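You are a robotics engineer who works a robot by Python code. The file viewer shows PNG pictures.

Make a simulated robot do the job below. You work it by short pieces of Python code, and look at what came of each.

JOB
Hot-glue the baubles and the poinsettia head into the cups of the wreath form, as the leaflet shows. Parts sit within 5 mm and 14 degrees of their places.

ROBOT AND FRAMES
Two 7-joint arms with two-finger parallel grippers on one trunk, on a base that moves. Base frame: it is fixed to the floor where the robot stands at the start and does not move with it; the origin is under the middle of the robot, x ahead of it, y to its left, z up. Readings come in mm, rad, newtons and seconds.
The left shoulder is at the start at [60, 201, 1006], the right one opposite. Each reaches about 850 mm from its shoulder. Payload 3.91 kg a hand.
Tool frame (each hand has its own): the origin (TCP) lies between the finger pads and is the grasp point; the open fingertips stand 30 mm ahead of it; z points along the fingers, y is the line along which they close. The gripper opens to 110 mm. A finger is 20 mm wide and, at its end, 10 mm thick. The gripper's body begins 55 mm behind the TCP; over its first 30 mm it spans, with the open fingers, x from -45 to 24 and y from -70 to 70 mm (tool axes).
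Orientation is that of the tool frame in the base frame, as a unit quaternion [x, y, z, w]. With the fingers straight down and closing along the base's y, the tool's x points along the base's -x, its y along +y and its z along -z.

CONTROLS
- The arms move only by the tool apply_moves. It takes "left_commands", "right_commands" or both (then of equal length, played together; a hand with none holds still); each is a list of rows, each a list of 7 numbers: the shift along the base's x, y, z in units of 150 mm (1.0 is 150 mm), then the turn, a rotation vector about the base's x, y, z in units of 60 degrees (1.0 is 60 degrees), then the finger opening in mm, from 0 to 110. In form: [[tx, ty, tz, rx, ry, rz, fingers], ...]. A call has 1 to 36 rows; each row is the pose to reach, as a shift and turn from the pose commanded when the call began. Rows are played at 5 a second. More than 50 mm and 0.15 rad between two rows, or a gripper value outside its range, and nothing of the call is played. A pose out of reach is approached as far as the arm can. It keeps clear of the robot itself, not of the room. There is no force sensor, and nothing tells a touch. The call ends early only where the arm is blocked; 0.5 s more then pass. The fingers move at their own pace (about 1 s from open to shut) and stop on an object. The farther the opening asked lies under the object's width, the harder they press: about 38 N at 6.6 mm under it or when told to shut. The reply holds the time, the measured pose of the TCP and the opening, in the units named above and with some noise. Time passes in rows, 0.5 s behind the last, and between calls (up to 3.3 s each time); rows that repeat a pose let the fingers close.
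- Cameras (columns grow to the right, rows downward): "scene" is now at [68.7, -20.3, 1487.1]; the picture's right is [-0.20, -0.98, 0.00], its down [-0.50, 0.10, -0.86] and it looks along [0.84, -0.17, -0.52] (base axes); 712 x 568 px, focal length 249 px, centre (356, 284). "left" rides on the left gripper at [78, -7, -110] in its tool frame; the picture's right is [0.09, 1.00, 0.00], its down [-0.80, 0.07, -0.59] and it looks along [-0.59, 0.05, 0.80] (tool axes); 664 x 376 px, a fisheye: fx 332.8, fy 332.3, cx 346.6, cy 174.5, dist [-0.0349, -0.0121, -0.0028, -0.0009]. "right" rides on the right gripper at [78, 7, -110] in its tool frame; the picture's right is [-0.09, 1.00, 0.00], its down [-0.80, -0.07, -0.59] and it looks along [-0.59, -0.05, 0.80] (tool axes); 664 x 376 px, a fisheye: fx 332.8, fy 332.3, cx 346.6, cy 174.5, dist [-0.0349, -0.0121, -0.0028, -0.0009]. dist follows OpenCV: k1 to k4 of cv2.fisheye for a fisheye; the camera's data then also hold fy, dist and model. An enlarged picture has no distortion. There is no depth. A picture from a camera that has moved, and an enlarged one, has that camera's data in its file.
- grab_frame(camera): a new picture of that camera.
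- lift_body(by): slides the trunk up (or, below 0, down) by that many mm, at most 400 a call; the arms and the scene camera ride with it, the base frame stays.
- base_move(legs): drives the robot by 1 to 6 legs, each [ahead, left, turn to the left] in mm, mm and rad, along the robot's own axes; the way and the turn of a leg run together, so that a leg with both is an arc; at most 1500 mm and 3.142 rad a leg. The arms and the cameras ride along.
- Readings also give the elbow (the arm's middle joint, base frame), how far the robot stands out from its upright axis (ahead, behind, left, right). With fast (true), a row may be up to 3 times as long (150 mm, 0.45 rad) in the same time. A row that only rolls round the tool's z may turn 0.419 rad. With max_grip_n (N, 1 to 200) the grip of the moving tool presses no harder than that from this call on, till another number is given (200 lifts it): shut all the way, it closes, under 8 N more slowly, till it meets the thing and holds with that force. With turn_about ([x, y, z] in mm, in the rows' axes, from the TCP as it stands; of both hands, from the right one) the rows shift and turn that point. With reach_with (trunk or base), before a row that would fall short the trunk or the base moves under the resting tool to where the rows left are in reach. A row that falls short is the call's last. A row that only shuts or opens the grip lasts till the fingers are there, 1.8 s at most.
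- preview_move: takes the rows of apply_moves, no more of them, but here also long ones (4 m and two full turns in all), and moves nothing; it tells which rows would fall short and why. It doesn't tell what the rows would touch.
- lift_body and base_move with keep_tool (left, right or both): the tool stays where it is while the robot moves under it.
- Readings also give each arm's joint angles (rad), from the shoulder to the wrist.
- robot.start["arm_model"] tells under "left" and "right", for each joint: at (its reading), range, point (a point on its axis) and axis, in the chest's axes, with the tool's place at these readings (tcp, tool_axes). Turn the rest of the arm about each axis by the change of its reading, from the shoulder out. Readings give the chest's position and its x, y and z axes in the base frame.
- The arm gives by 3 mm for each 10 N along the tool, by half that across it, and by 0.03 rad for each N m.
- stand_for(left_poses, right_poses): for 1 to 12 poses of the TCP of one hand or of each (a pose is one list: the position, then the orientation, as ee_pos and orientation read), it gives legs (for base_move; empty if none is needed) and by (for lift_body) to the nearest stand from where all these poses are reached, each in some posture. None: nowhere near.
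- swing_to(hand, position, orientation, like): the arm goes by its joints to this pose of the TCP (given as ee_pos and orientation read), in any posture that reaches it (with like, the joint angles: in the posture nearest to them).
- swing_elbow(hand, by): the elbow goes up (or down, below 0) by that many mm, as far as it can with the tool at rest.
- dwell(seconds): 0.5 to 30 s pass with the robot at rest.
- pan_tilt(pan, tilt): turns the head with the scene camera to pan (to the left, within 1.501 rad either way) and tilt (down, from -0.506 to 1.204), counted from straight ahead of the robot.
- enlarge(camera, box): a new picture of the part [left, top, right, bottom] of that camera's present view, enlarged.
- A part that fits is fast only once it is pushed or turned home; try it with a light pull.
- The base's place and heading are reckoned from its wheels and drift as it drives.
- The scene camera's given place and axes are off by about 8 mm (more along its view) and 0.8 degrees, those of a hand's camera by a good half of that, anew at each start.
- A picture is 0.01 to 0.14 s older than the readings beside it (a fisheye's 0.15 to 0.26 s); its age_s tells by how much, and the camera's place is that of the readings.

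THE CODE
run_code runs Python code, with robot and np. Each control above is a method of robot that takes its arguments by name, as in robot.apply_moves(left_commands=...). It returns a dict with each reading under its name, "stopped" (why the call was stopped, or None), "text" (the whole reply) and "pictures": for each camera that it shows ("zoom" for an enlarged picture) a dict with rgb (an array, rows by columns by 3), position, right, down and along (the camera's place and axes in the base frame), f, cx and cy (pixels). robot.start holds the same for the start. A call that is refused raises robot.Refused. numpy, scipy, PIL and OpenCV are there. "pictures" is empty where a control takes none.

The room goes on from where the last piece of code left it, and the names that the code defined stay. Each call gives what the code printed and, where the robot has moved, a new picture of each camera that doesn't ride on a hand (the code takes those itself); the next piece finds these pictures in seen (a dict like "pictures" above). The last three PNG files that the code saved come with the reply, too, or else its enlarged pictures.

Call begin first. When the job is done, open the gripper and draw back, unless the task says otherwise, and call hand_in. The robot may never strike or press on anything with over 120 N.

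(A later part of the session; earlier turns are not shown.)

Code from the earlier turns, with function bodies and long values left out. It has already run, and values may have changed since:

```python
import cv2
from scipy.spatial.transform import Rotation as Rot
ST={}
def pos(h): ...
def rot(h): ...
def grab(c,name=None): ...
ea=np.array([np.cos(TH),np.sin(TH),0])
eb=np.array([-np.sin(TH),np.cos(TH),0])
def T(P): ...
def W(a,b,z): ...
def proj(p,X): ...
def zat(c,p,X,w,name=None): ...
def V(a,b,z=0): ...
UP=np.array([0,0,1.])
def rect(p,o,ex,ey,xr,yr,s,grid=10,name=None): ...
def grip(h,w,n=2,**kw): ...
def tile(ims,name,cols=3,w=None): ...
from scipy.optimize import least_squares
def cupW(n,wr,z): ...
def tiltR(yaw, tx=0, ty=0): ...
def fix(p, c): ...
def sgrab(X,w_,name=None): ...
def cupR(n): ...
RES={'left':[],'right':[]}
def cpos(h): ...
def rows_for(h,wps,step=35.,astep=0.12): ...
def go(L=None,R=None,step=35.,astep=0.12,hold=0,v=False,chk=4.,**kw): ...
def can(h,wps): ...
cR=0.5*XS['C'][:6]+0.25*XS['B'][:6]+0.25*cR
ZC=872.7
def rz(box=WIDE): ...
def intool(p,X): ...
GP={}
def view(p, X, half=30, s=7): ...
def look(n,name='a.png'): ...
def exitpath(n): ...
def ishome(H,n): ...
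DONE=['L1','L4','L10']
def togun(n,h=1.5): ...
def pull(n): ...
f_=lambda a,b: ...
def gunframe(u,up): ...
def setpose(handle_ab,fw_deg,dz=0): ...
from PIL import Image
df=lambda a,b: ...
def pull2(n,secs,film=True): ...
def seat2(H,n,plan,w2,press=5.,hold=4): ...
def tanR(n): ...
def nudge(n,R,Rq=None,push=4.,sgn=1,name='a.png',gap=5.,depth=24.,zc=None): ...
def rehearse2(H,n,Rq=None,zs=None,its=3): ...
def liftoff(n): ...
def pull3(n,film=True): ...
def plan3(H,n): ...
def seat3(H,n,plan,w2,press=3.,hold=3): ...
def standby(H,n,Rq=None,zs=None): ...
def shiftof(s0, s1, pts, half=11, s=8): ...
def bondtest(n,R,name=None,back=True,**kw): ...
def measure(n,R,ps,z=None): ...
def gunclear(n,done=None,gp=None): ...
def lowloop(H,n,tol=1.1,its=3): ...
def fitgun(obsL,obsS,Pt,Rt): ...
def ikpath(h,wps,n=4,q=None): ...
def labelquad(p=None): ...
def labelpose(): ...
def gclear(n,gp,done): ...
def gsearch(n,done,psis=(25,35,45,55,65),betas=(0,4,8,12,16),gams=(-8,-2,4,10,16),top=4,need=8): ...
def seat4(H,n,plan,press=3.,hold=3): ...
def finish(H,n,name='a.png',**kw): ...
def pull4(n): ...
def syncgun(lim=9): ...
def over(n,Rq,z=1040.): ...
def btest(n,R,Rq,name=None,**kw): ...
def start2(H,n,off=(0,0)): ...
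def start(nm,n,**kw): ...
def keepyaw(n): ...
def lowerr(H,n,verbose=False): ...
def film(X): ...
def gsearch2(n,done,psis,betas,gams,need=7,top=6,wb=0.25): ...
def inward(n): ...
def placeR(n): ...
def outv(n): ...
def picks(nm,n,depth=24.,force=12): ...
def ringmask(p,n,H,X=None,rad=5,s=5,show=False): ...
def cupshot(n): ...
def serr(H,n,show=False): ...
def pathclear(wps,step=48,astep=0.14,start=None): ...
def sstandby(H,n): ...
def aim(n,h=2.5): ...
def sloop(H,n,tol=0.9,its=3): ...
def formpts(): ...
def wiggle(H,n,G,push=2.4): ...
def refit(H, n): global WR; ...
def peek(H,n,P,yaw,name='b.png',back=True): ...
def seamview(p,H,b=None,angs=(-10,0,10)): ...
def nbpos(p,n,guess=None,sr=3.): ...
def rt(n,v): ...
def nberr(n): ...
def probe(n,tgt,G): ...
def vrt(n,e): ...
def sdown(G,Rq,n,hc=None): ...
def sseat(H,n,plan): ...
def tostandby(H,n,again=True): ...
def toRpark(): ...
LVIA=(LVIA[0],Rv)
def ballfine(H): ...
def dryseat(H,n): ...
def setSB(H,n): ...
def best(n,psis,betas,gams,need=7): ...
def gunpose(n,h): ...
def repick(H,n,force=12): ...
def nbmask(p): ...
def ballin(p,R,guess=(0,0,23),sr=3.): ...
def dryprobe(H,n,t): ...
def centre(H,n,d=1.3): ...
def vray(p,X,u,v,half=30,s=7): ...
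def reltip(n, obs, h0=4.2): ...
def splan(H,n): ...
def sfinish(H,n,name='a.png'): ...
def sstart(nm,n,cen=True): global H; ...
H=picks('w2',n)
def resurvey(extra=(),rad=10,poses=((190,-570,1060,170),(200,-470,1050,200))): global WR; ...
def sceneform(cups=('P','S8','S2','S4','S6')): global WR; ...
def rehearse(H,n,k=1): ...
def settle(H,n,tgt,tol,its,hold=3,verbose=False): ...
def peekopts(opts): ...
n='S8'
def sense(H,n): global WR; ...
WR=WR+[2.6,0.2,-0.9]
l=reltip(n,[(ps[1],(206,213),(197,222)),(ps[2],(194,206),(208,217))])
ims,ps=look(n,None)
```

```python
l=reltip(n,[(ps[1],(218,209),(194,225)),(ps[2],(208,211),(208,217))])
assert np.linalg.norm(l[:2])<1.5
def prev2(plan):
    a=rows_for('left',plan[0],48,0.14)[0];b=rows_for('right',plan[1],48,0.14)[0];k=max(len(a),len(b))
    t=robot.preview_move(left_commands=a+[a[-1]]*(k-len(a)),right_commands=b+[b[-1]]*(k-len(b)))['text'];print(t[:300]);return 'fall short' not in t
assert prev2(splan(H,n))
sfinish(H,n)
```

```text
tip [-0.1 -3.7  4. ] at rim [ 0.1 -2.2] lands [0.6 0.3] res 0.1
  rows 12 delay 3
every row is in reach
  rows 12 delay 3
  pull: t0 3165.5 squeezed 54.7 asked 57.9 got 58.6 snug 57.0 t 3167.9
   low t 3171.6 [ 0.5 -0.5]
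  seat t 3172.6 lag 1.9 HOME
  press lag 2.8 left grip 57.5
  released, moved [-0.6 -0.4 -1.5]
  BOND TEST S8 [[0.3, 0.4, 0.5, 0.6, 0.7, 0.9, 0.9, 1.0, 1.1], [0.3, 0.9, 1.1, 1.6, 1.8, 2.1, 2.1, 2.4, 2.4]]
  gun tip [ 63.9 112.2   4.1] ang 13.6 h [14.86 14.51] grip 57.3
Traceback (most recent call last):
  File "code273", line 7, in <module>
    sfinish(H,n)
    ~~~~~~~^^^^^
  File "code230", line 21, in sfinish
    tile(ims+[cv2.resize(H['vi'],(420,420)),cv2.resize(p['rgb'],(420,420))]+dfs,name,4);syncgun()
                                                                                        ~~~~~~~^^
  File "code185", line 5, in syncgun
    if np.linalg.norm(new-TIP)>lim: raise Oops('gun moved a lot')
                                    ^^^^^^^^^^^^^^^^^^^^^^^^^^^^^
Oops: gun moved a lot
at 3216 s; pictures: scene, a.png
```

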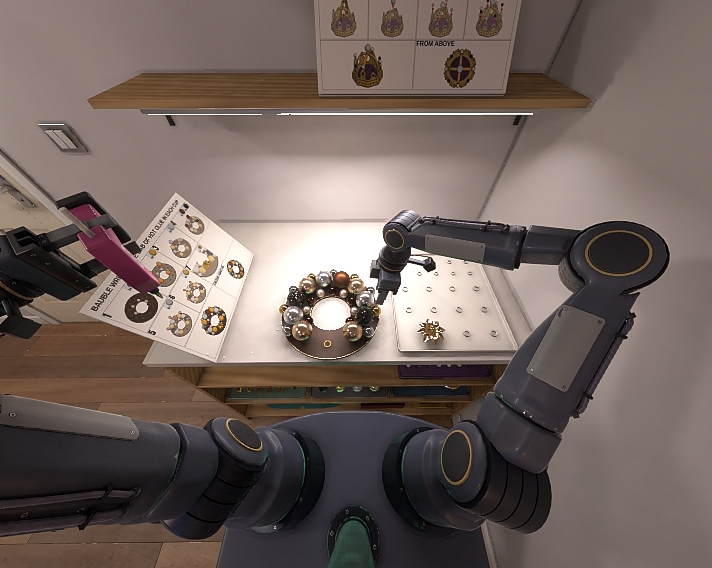

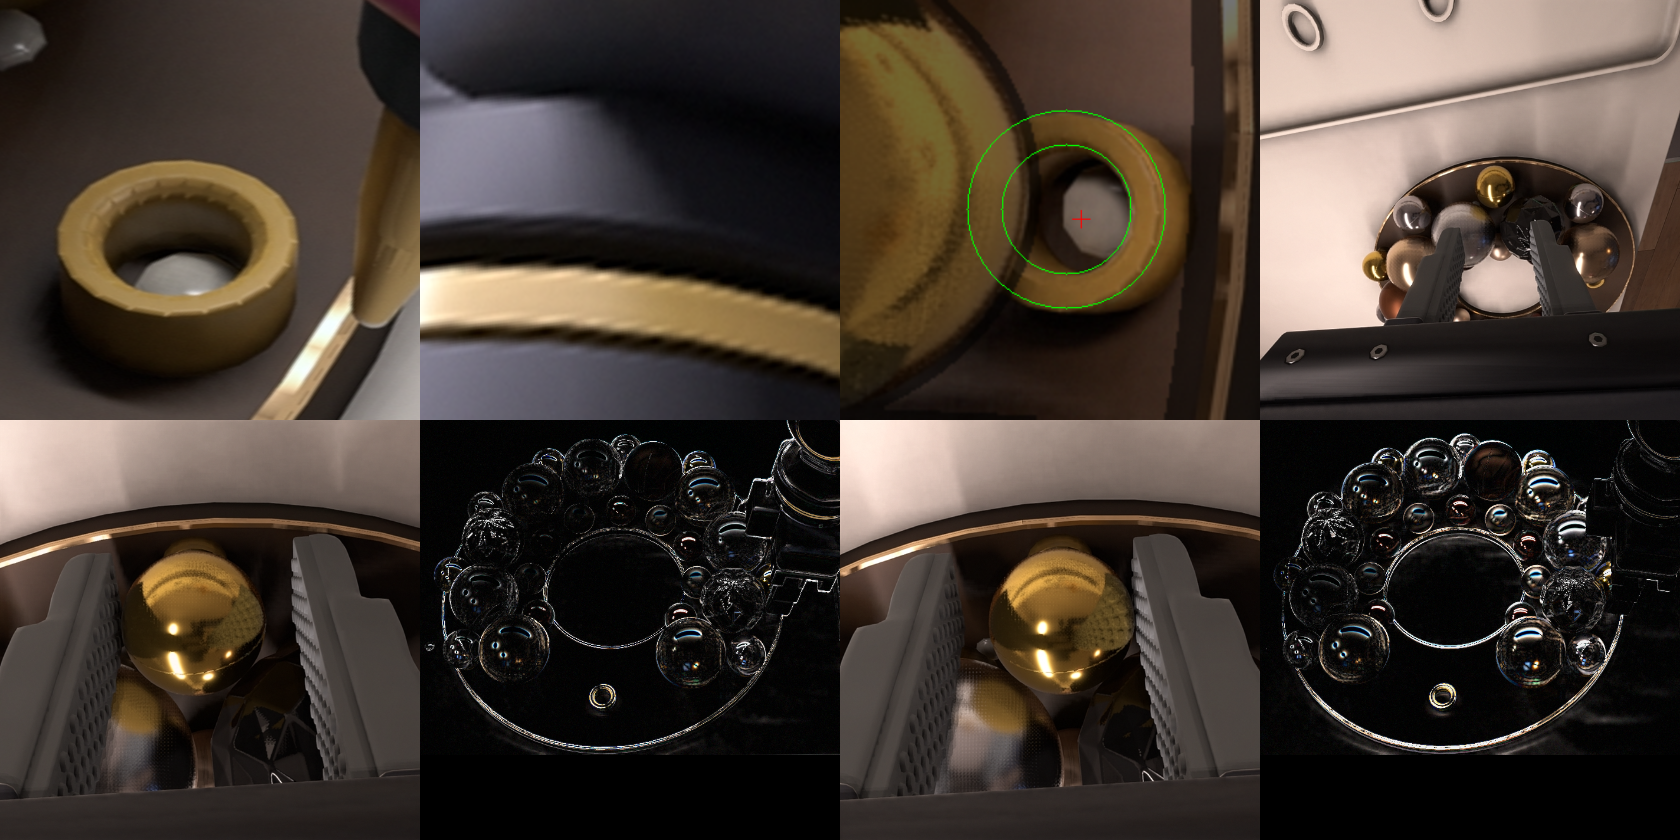

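```python
syncgun(15);print(DONE,len(DONE))
X=W(87,-802,885)
pp=[]
for P_,y_ in [(W(150,-802,1000),180),(W(130,-802,960),180),(W(110,-770,970),240),(W(110,-840,970),130)]:
    go(R=[(np.r_[cpos('right')[:2],max(1000,cpos('right')[2])],None),(P_,tiltR(y_),60)],hold=3,chk=9)
    g=grab('right');pp.append(fix(zat('right',g,X,130),cR))
tile([view(p,X,70,5) for p in pp],'a.png',2)
```

```text
gun tip [ 63.9 112.2   4.1] ang 13.6 h [14.86 14.51] grip 57.3
['L10', 'L1', 'L4', 'L7', 'L2', 'L5', 'L8', 'L6', 'L3', 'L9', 'S9', 'S7', 'S5', 'S3', 'S1', 'S2', 'S4', 'S6', 'S8'] 19
at 3227 s; pictures: scene, a.png
```

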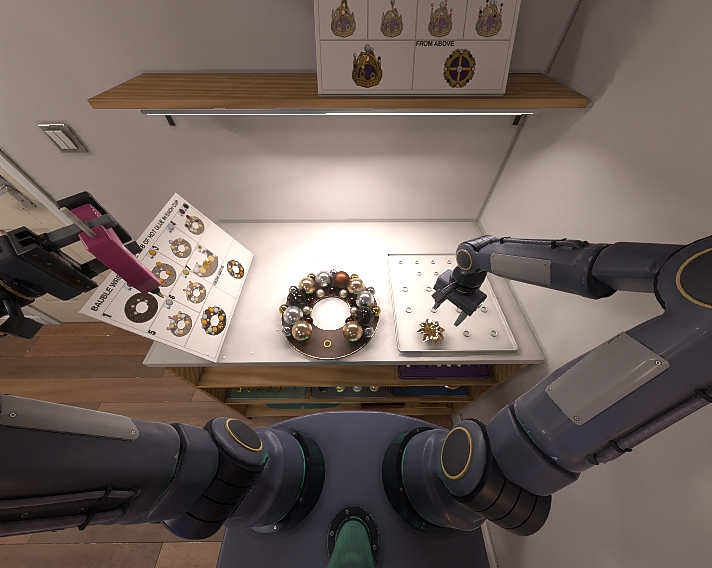

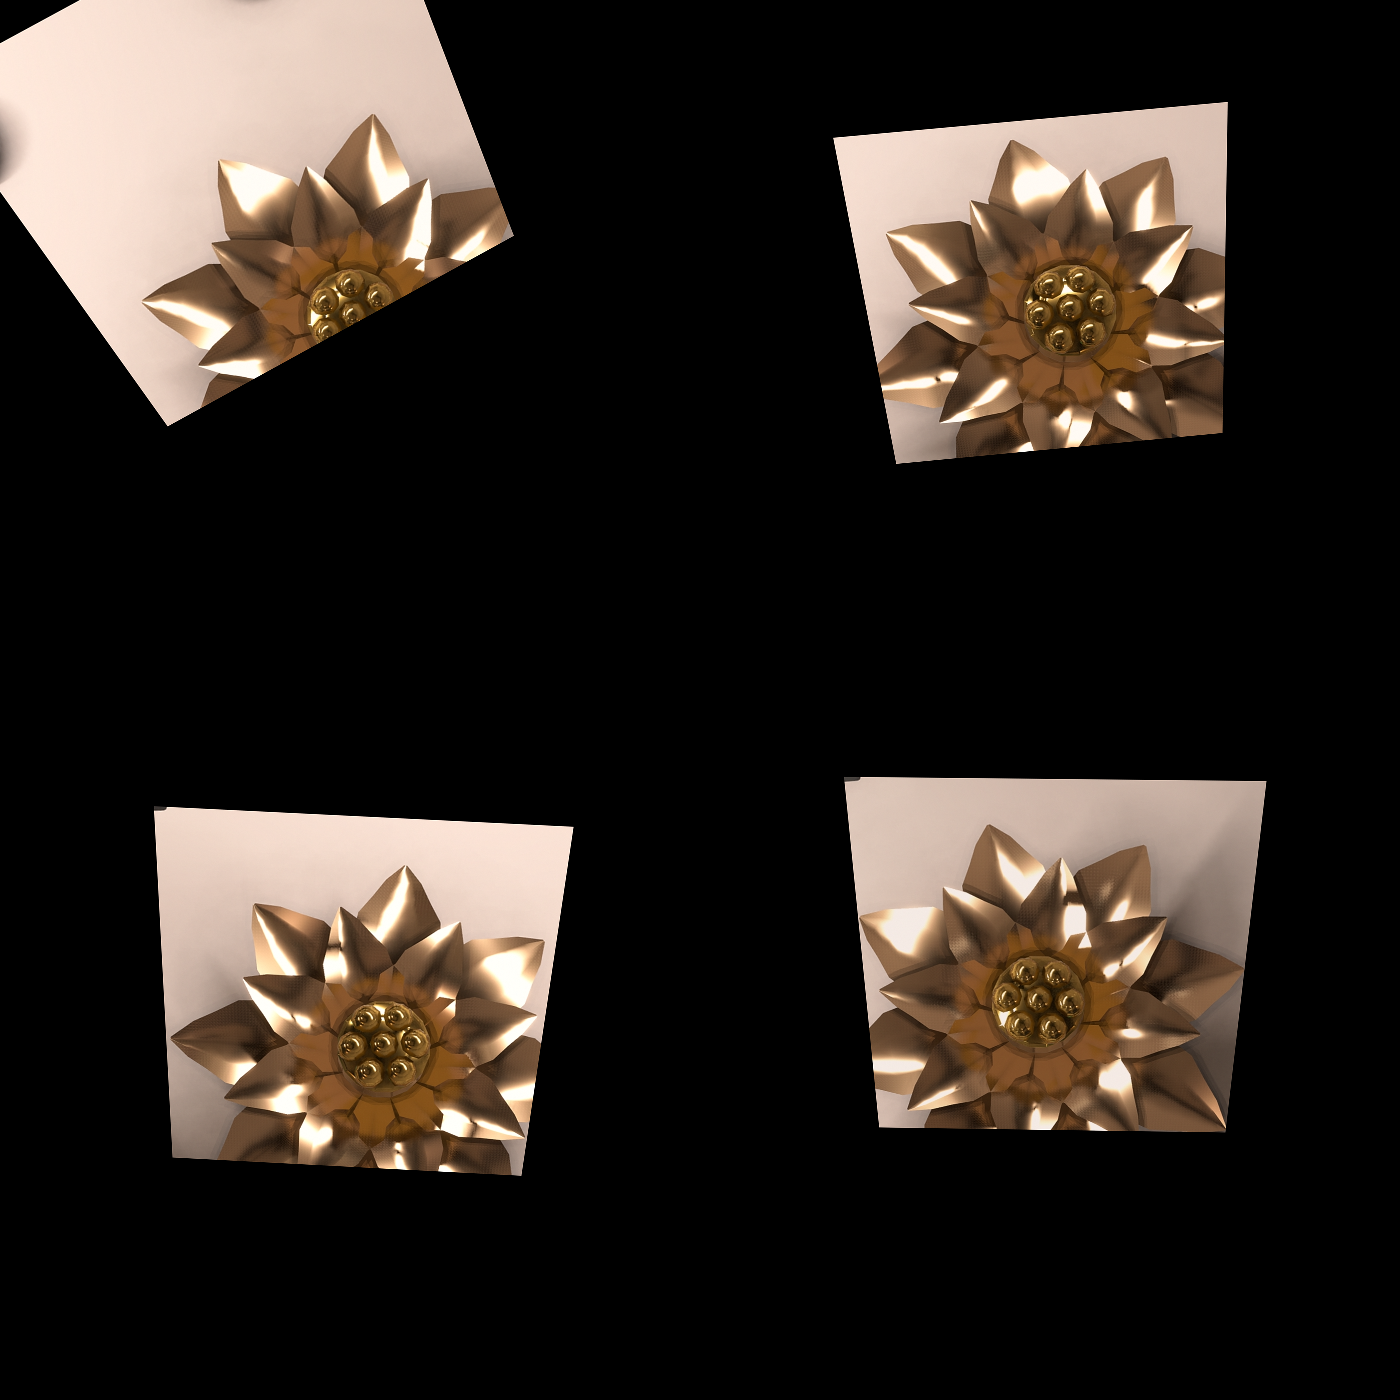

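```python
pq=[]
for P_,y_,ty in [(W(150,-802,950),180,-20),(W(150,-880,940),200,-20),(W(170,-730,945),170,-20)]:
    Rk=tiltR(y_,0,ty)
    if not can('right',[(P_,Rk)]): continue
    go(R=[(P_,Rk,60)],hold=3,chk=9)
    g=grab('right');pq.append(fix(zat('right',g,X,190),cR));print(T(pq[-1]['position']).round())
s=sgrab(X,40)
tile([view(p,X,60,6) for p in pq+[s]],'a.png',2)
```

```text
[  47. -796. 1020.]
[  53. -911. 1010.]
[  72. -706. 1017.]
at 3234 s; pictures: scene, a.png
```

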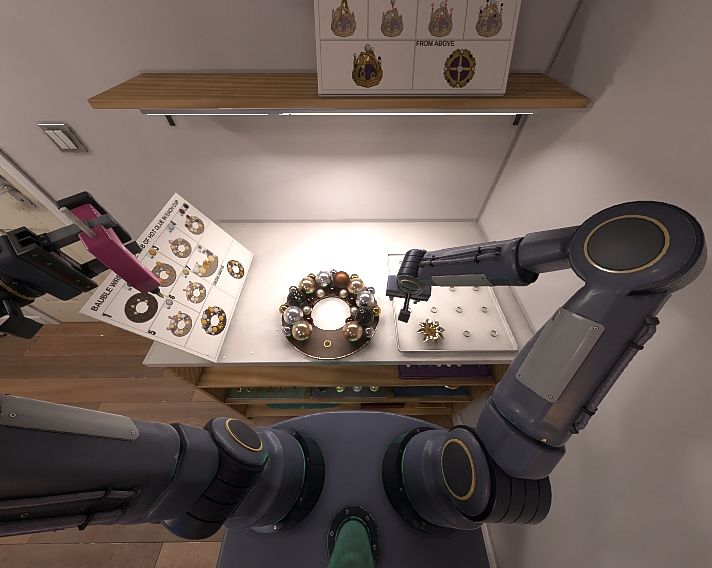

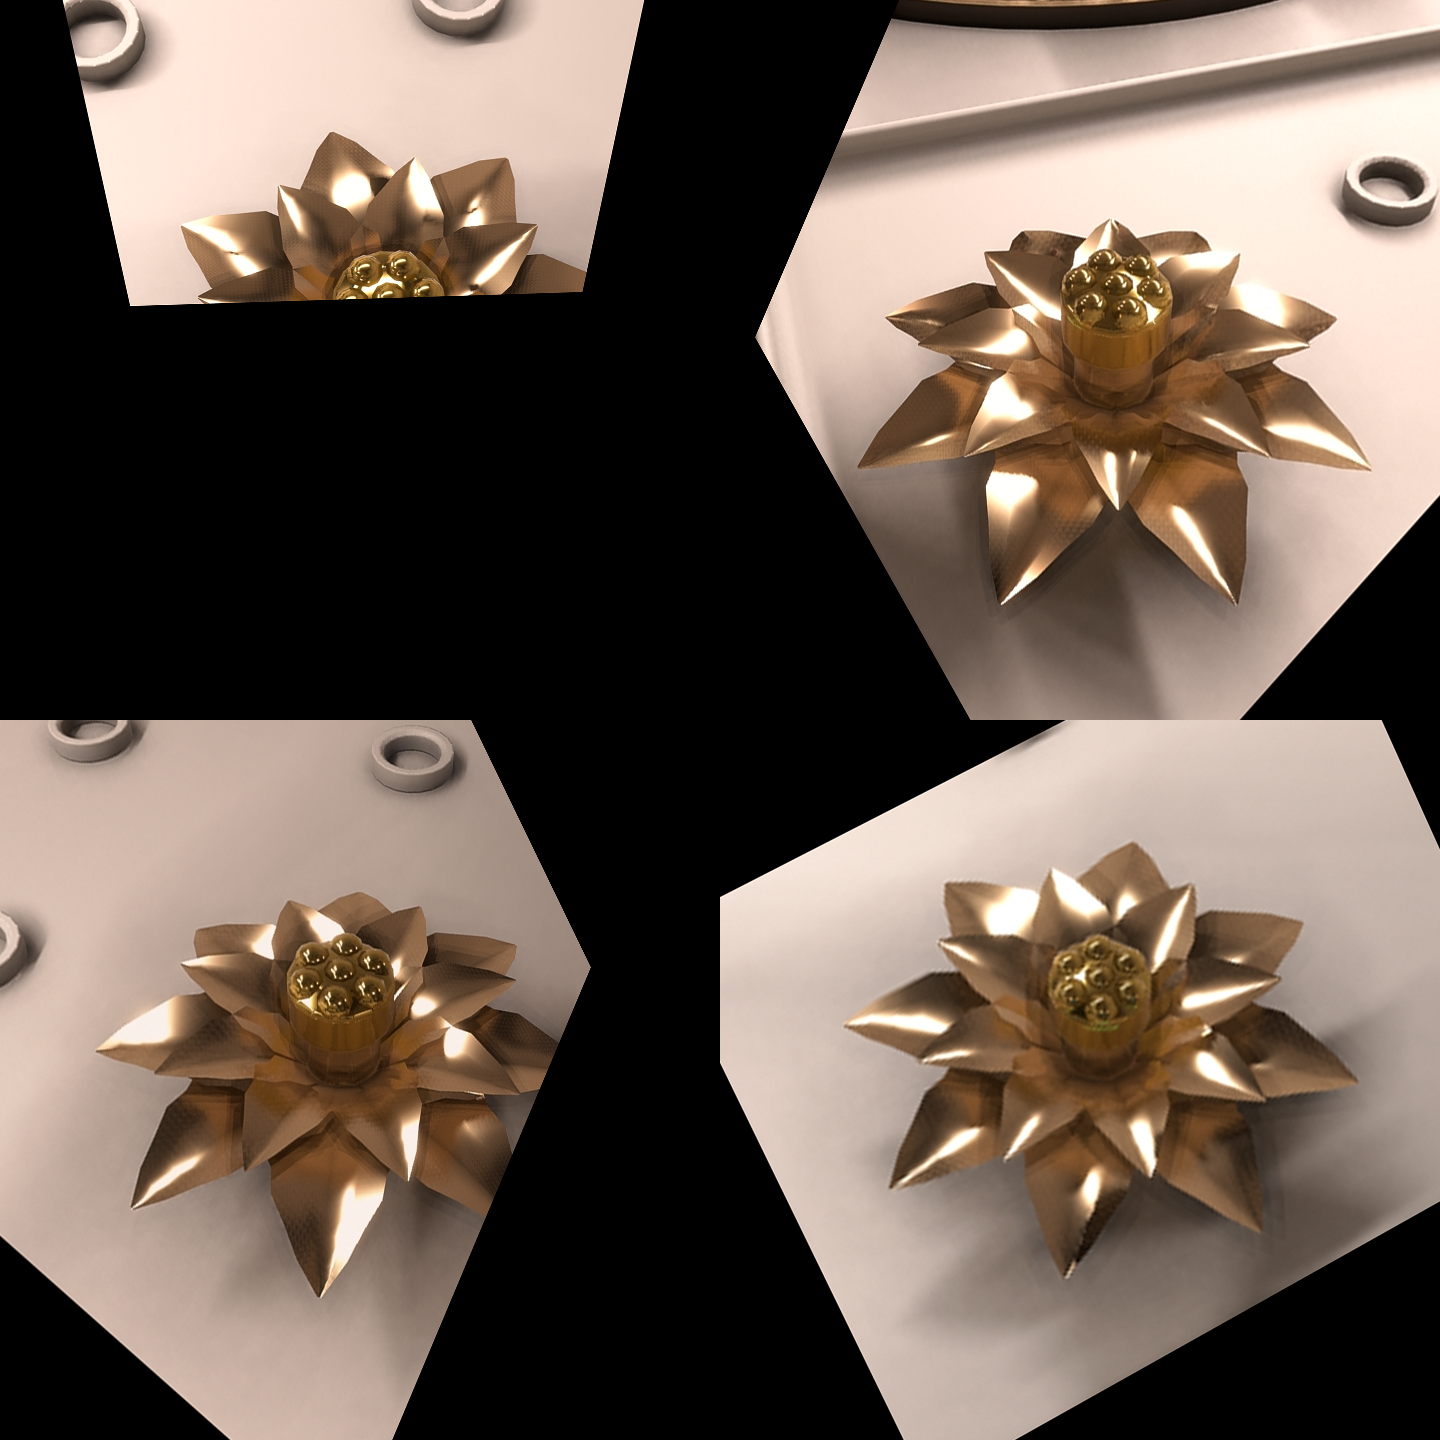

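```python
def vdir(p,X,u,v,half,s):
    d=X-p['position'];d/=np.linalg.norm(d);ex=np.cross(d,UP);ex/=np.linalg.norm(ex);ey=np.cross(ex,d)
    Y=X+ex*(u/s-half)+ey*(half-v/s);dd=Y-p['position'];return p['position'],dd/np.linalg.norm(dd)
OB=[(pq[1],60,6,(396,283),[(392,219),(397,511),(196,344),(589,346),(265,253),(520,253),(245,456),(547,456)],[(138,468),(651,470),(281,604),(517,604),(166,318),(617,319)]),
(pq[2],60,6,(341,249),[(291,181),(420,187),(516,259),(513,375),(409,462),(245,450),(156,353),(181,243)],[(96,331),(131,490),(320,577),(516,225),(362,173),(198,207)]),
(pp[2],70,5,(384,344),[(342,207),(460,222),(537,315),(524,438),(244,279),(224,397)],[(405,166),(544,240),(254,203),(171,339)]),
(pp[3],70,5,(339,298),[(361,158),(467,217),(499,333),(244,188),(180,292),(207,409)],[(290,124),(444,145),(160,217),(526,428)]),
(pp[1],70,5,(370,308),[(387,169),(492,226),(271,201),(209,304),(240,423)],[(311,140),(466,157),(186,234)])]
def ptsP(x,k):
    r_,z_,ph=(x[3],x[4],0) if k==0 else (x[5],x[6],22.5)
    return np.array([W(x[0]+r_*np.cos(np.radians(x[2]+ph+45*i)),x[1]+r_*np.sin(np.radians(x[2]+ph+45*i)),z_) for i in range(8)])
def fP(x):
    r=[]
    for j,(p,h,s_,c,inn,out) in enumerate(OB):
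        off=V(x[8+2*j],x[9+2*j],0);o,d=vdir(p,X,*c,h,s_);r+=list(np.cross(W(x[0],x[1],x[7])-o-off,d))
        for k,L_ in ((1,inn),(0,out)):
            for u,v in L_:
                o,d=vdir(p,X,u,v,h,s_);e=np.cross(ptsP(x,k)-o-off,d);r+=list(e[np.argmin(np.linalg.norm(e,axis=1))])
    return np.r_[r,x[8:]*0.5]
res=[least_squares(fP,np.r_[90,-806,y0,45,880,31,890,895,np.zeros(10)],loss='soft_l1') for y0 in (0,15,30)]
sP=min(res,key=lambda s:s.cost);print(sP.x.round(1),np.sqrt(np.mean(sP.fun**2)).round(2))
PX=sP.x
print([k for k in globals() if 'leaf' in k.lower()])
```

```text
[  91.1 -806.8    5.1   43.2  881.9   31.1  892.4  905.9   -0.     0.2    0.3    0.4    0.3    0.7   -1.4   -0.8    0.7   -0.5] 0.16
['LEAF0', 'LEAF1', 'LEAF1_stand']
at 3234 s; pictures: none, as the robot has not moved
```

```python
go(R=[(W(200,-730,1030),tiltR(180),60)],chk=9)
Pk=W(300,-420,1020);Rk=tiltR(255,0,-12);print(can('right',[(W(250,-560,1030),tiltR(220)),(Pk,Rk)]))
go(R=[(W(250,-560,1030),tiltR(220)),(Pk,Rk)],hold=3,chk=9)
g=grab('right');Image.fromarray(cv2.resize(g['rgb'],(1328,752))).save('a.png')
```

```text
True
at 3238 s; pictures: scene, a.png
```

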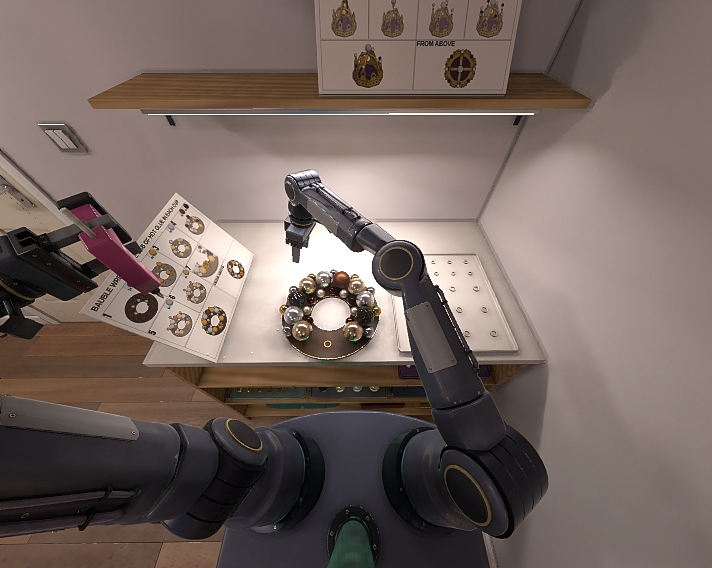

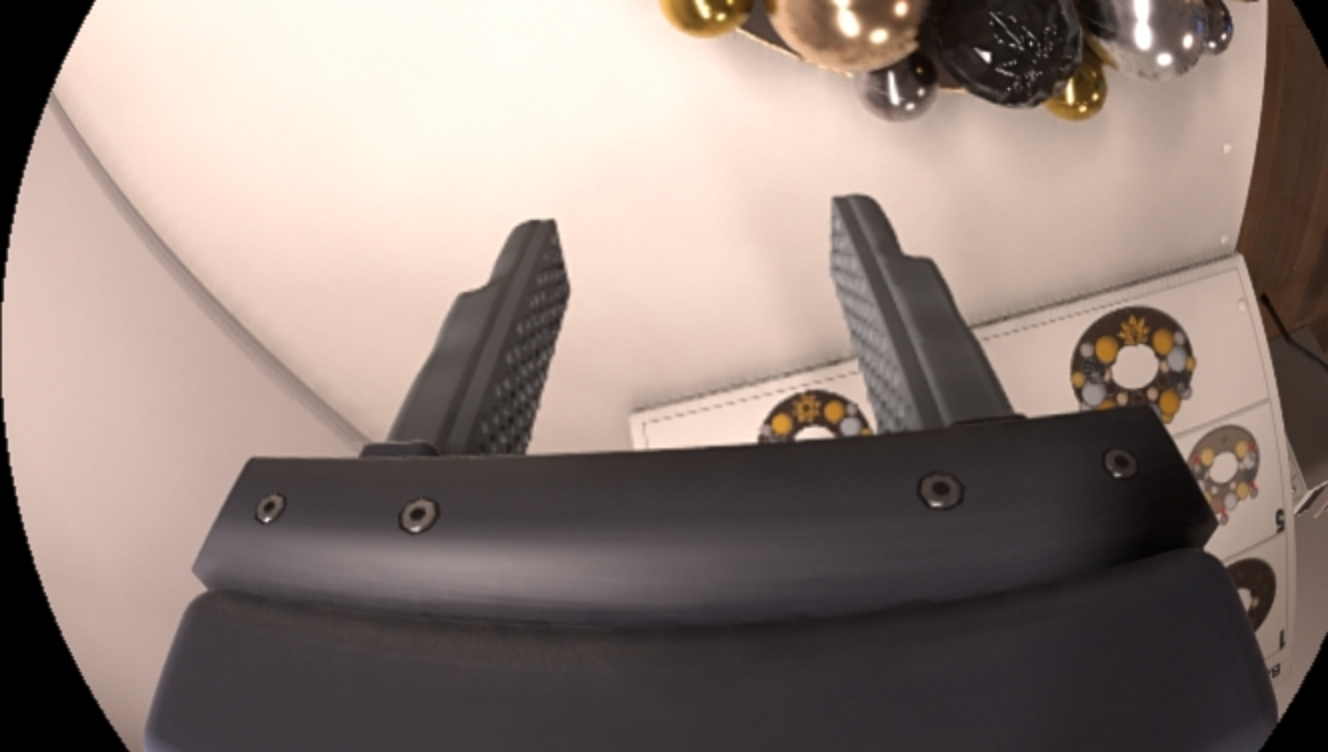

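```python
for Pk in [W(290,-350,1010),W(270,-360,1010),W(260,-370,1000),W(280,-390,990)]:
    Rk=tiltR(258,0,-16)
    if can('right',[(Pk,Rk)]): break
go(R=[(Pk,Rk,90)],hold=3,chk=9)
g=grab('right');up_=V(0,147,262)/np.hypot(147,262);ims=[]
for a_ in (305,95):
    Xc=W(a_,-207,860)+up_*58;z=fix(zat('right',g,Xc,120),cR);ims.append(rect(z,Xc,ea,up_,(-65,65),(-65,65),6,grid=0))
tile(ims,'a.png',2)
```

```text
no reach: right hand would fall short: row 1 (row 1: joint 4 at its end (1 is at the shoulder); short by 13.0 mm and 0.017 rad; the last pose is in reach with the trunk m
at 3240 s; pictures: scene, a.png
```

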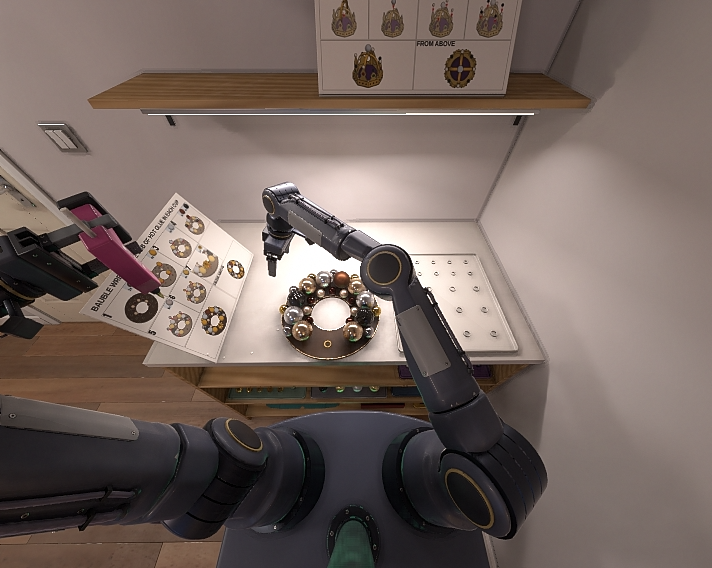

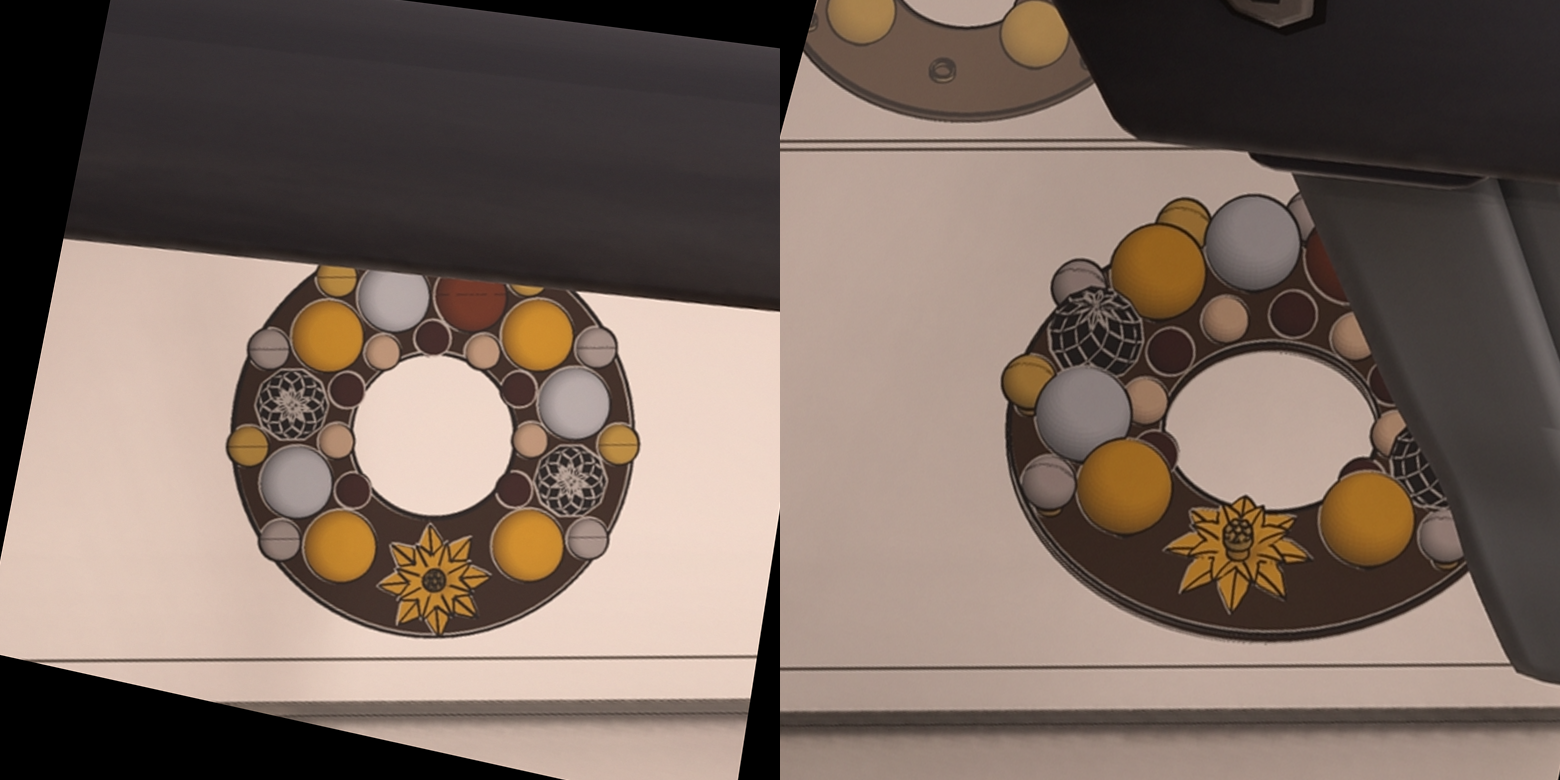

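```python
print(cupR('P'),cupR('L1'),cupR('S1'))
go(R=[(W(260,-420,1030),tiltR(230),60),(W(200,-700,1030),tiltR(180)),(W(91,-807,1000),tiltR(180),32)],chk=9)
Rp=tiltR(180);GPk=W(PX[0],PX[1],926.)
go(R=[(GPk+UP*22,Rp,None,18)],hold=4)
def drawP(p,x=None,M=None,sz=900):
    x=PX if x is None else x;im=cv2.resize(p['rgb'],(sz,sz*p['rgb'].shape[0]//p['rgb'].shape[1]));k=sz/p['rgb'].shape[1]
    P_=np.vstack([ptsP(x,0),ptsP(x,1),W(x[0],x[1],x[7])[None]]) if M is None else M
    for Y in P_:
        u,v=proj(p,Y);cv2.circle(im,(int((u+.5)*k),int((v+.5)*k)),3,(0,255,0),-1)
    return im
BOXP=[230,20,470,240]
p=rz(BOXP);Image.fromarray(drawP(p)).save('a.png');print(p['rgb'].shape)
```

```text
(10.2, 7.5) (10.2, 7.5) (8.1, 5.3)
(664, 664, 3)
at 3246 s; pictures: scene, a.png
```

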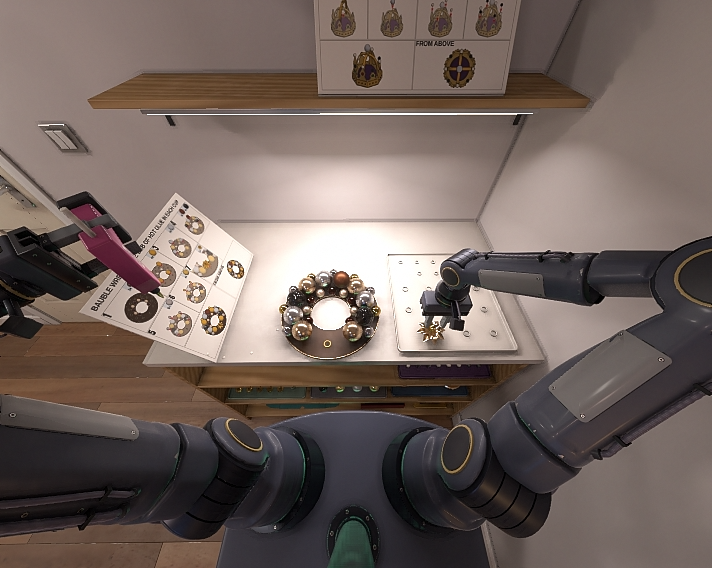

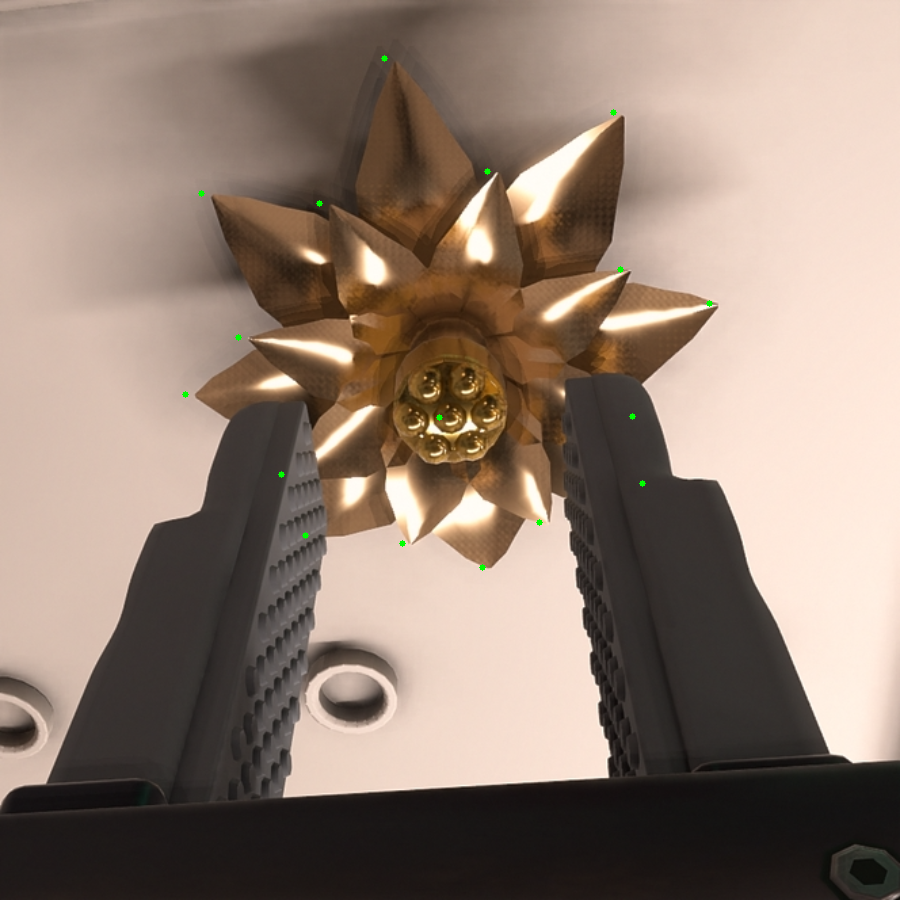

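```python
FM=np.array([[43.2*np.cos(np.radians(45*i)),43.2*np.sin(np.radians(45*i)),881.9-904] for i in range(8)]+[[31.1*np.cos(np.radians(22.5+45*i)),31.1*np.sin(np.radians(22.5+45*i)),892.4-904] for i in range(8)]+[[0,0,1.9]])
THd=np.degrees(np.arctan2(ea[1],ea[0]))
def flR(yaw,tx=0,ty=0): return Rot.from_rotvec(ea*np.radians(tx)+eb*np.radians(ty))*Rot.from_euler('z',yaw+THd,degrees=True)
def flfit(p,clicks,x0,sz=900,w=(0.01,0.01,0.05,0.01,0.3,0.3)):
    k=sz/p['rgb'].shape[1];C=(np.array(clicks)+0.0)/k-0.5;x0=np.array(x0,float)
    pts=lambda x:W(*x[:3])+flR(*x[3:]).apply(FM)
    U=np.array([proj(p,Y) for Y in pts(x0)]);idx=[int(np.argmin(np.linalg.norm(U-c,axis=1))) for c in C]
    f=lambda x:np.r_[(np.array([proj(p,Y) for Y in pts(x)[idx]])-C).ravel(),(x-x0)*np.array(w)]
    s_=least_squares(f,x0,loss='soft_l1');print('  flower',s_.x.round(2),'rms px',np.sqrt(np.mean(s_.fun**2)).round(2),'in tool',intool(p,W(*s_.x[:3])).round(2));return s_.x,pts(s_.x)
fx,M=flfit(p,[(395,61),(624,116),(718,305),(212,195),(195,396),(491,568),(498,173),(331,205),(630,271),(249,339),(412,544),(550,522),(450,417)],[PX[0],PX[1],904,PX[2],0,0])
b=intool(p,W(*fx[:3]));print(T(pos('right')),RES['right'][-1].round(2))
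GPk=cpos('right')+Rp.apply(b*[1,1,0])*[1,1,0];GPk[2]=fx[2]+22.0
go(R=[(GPk+UP*10,Rp,None,12),(GPk,Rp,None,4)],hold=4)
p=rz(BOXP);Image.fromarray(drawP(p,M=M)).save('a.png');print(T(pos('right')),RES['right'][-1].round(2))
```

```text
flower [  91.58 -805.36  903.46    5.1     0.06   -0.09] rms px 0.41 in tool [-0.38  1.36 43.79]
[  91.14685264 -807.0047745   946.8       ] [ 0.17 -0.09 -1.2   0.   -0.   -0.  ]
[  90.40276167 -804.73842753  925.3       ] [-1.27 -0.09 -0.16  0.   -0.   -0.  ]
at 3248 s; pictures: scene, a.png
```

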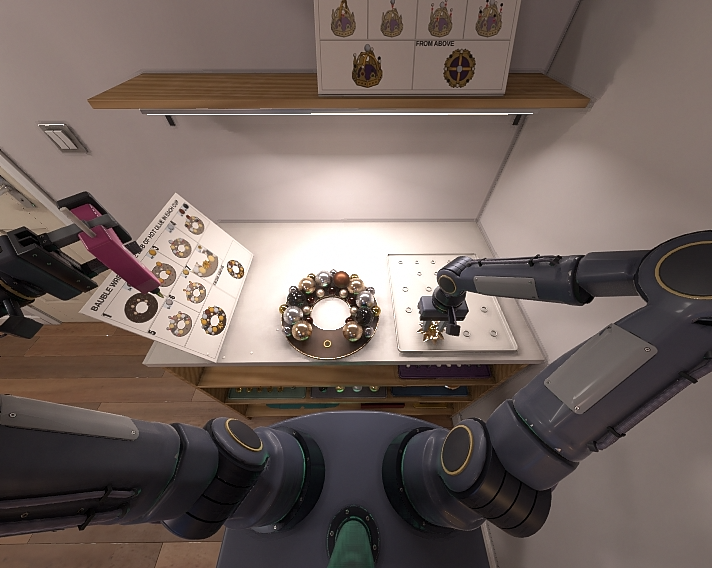

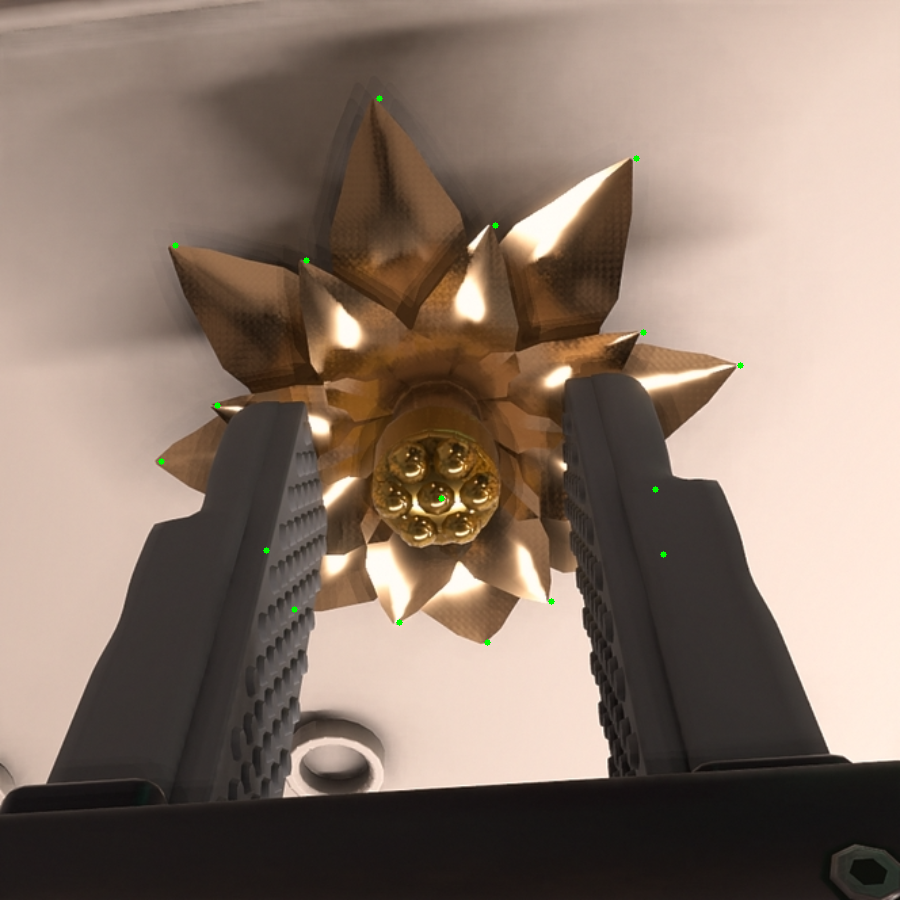

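```python
fx,M=flfit(p,[(374,100),(633,158),(738,366),(169,246),(155,463),(485,644),(491,225),(302,261),(640,333),(211,406),(396,624),(549,602),(436,498)],fx)
b=intool(p,W(*fx[:3]))
go(R=[(cpos('right')+Rp.apply(b*[0.8,1,0])*[1,1,0],Rp,24)],hold=5)
p=rz(BOXP);Image.fromarray(drawP(p,M=M)).save('a.png');print(T(pos('right')),RES['right'][-1].round(2),intool(p,W(*fx[:3])).round(2))
```

```text
flower [  91.3  -805.94  904.2     5.14    0.08   -0.08] rms px 0.51 in tool [-0.46 -0.46 21.06]
[  91.19423961 -806.78624653  925.1       ] [ 0.05 -1.06 -0.36  0.    0.   -0.  ] [ 0.01  0.51 21.12]
at 3250 s; pictures: scene, a.png
```

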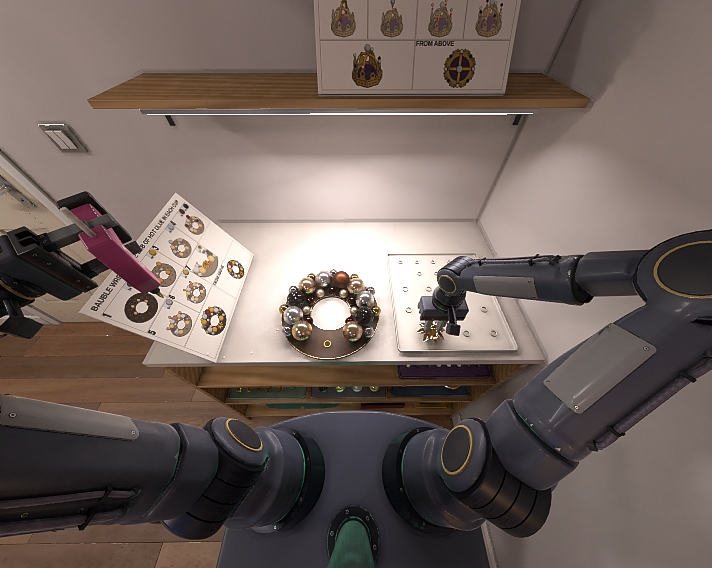

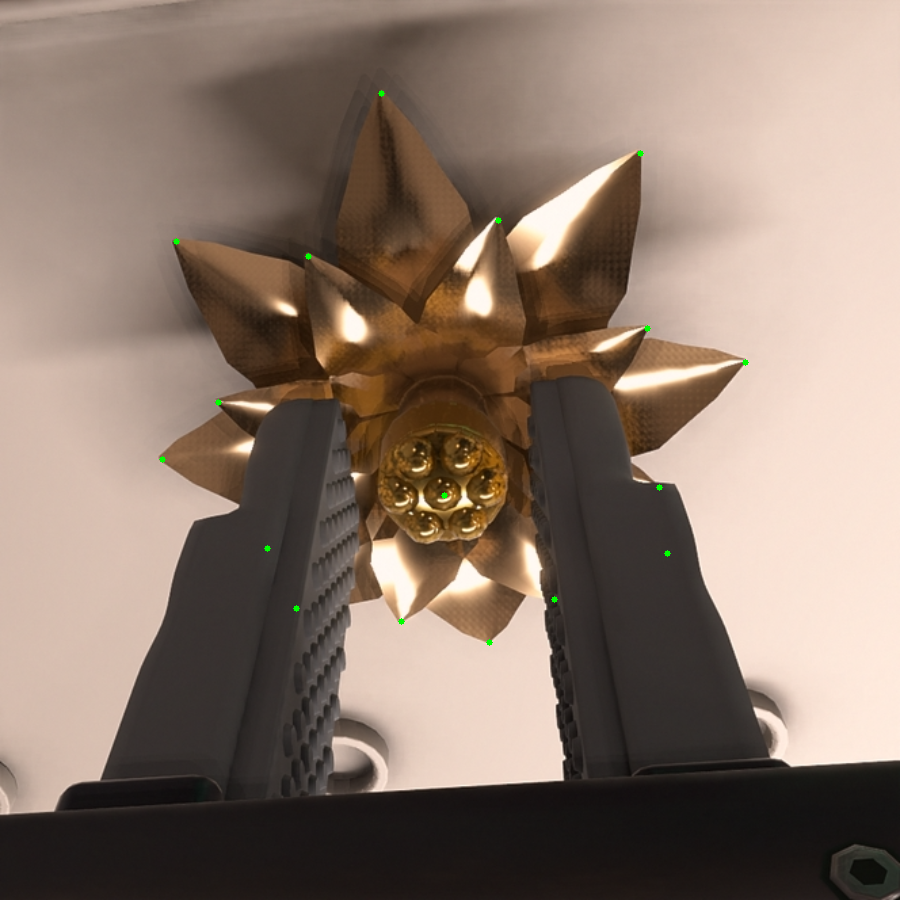

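```python
go(R=[(cpos('right')+Rp.apply([0,0.3,0])-UP*1.3,Rp)],hold=4)
print(T(pos('right')),RES['right'][-1].round(2),intool(rz(BOXP),W(*fx[:3])).round(2))
w_=grip('right',0,1,max_grip_n=12);print(w_)
p0=rz(BOXP);Gc=cpos('right');PG0=pos('right').copy();PR0=rot('right')
Mt=np.array([intool(p0,Y) for Y in M])
assert 13<w_<19
go(R=[(Gc+UP*10,Rp,None,3),(Gc+UP*40,Rp,None,15)],hold=3)
p=rz(BOXP);tile([drawP(p0,M=M),drawP(p,M=p['P']+p['R'].apply(Mt))],'a.png',2);print(ST['right_grip_width'])
```

```text
[  91.31956037 -806.63037894  924.8       ] [ 0.24 -1.1   0.64  0.    0.   -0.  ] [ 0.06  0.27 20.45]
16.1
16.0
at 3254 s; pictures: scene, a.png
```

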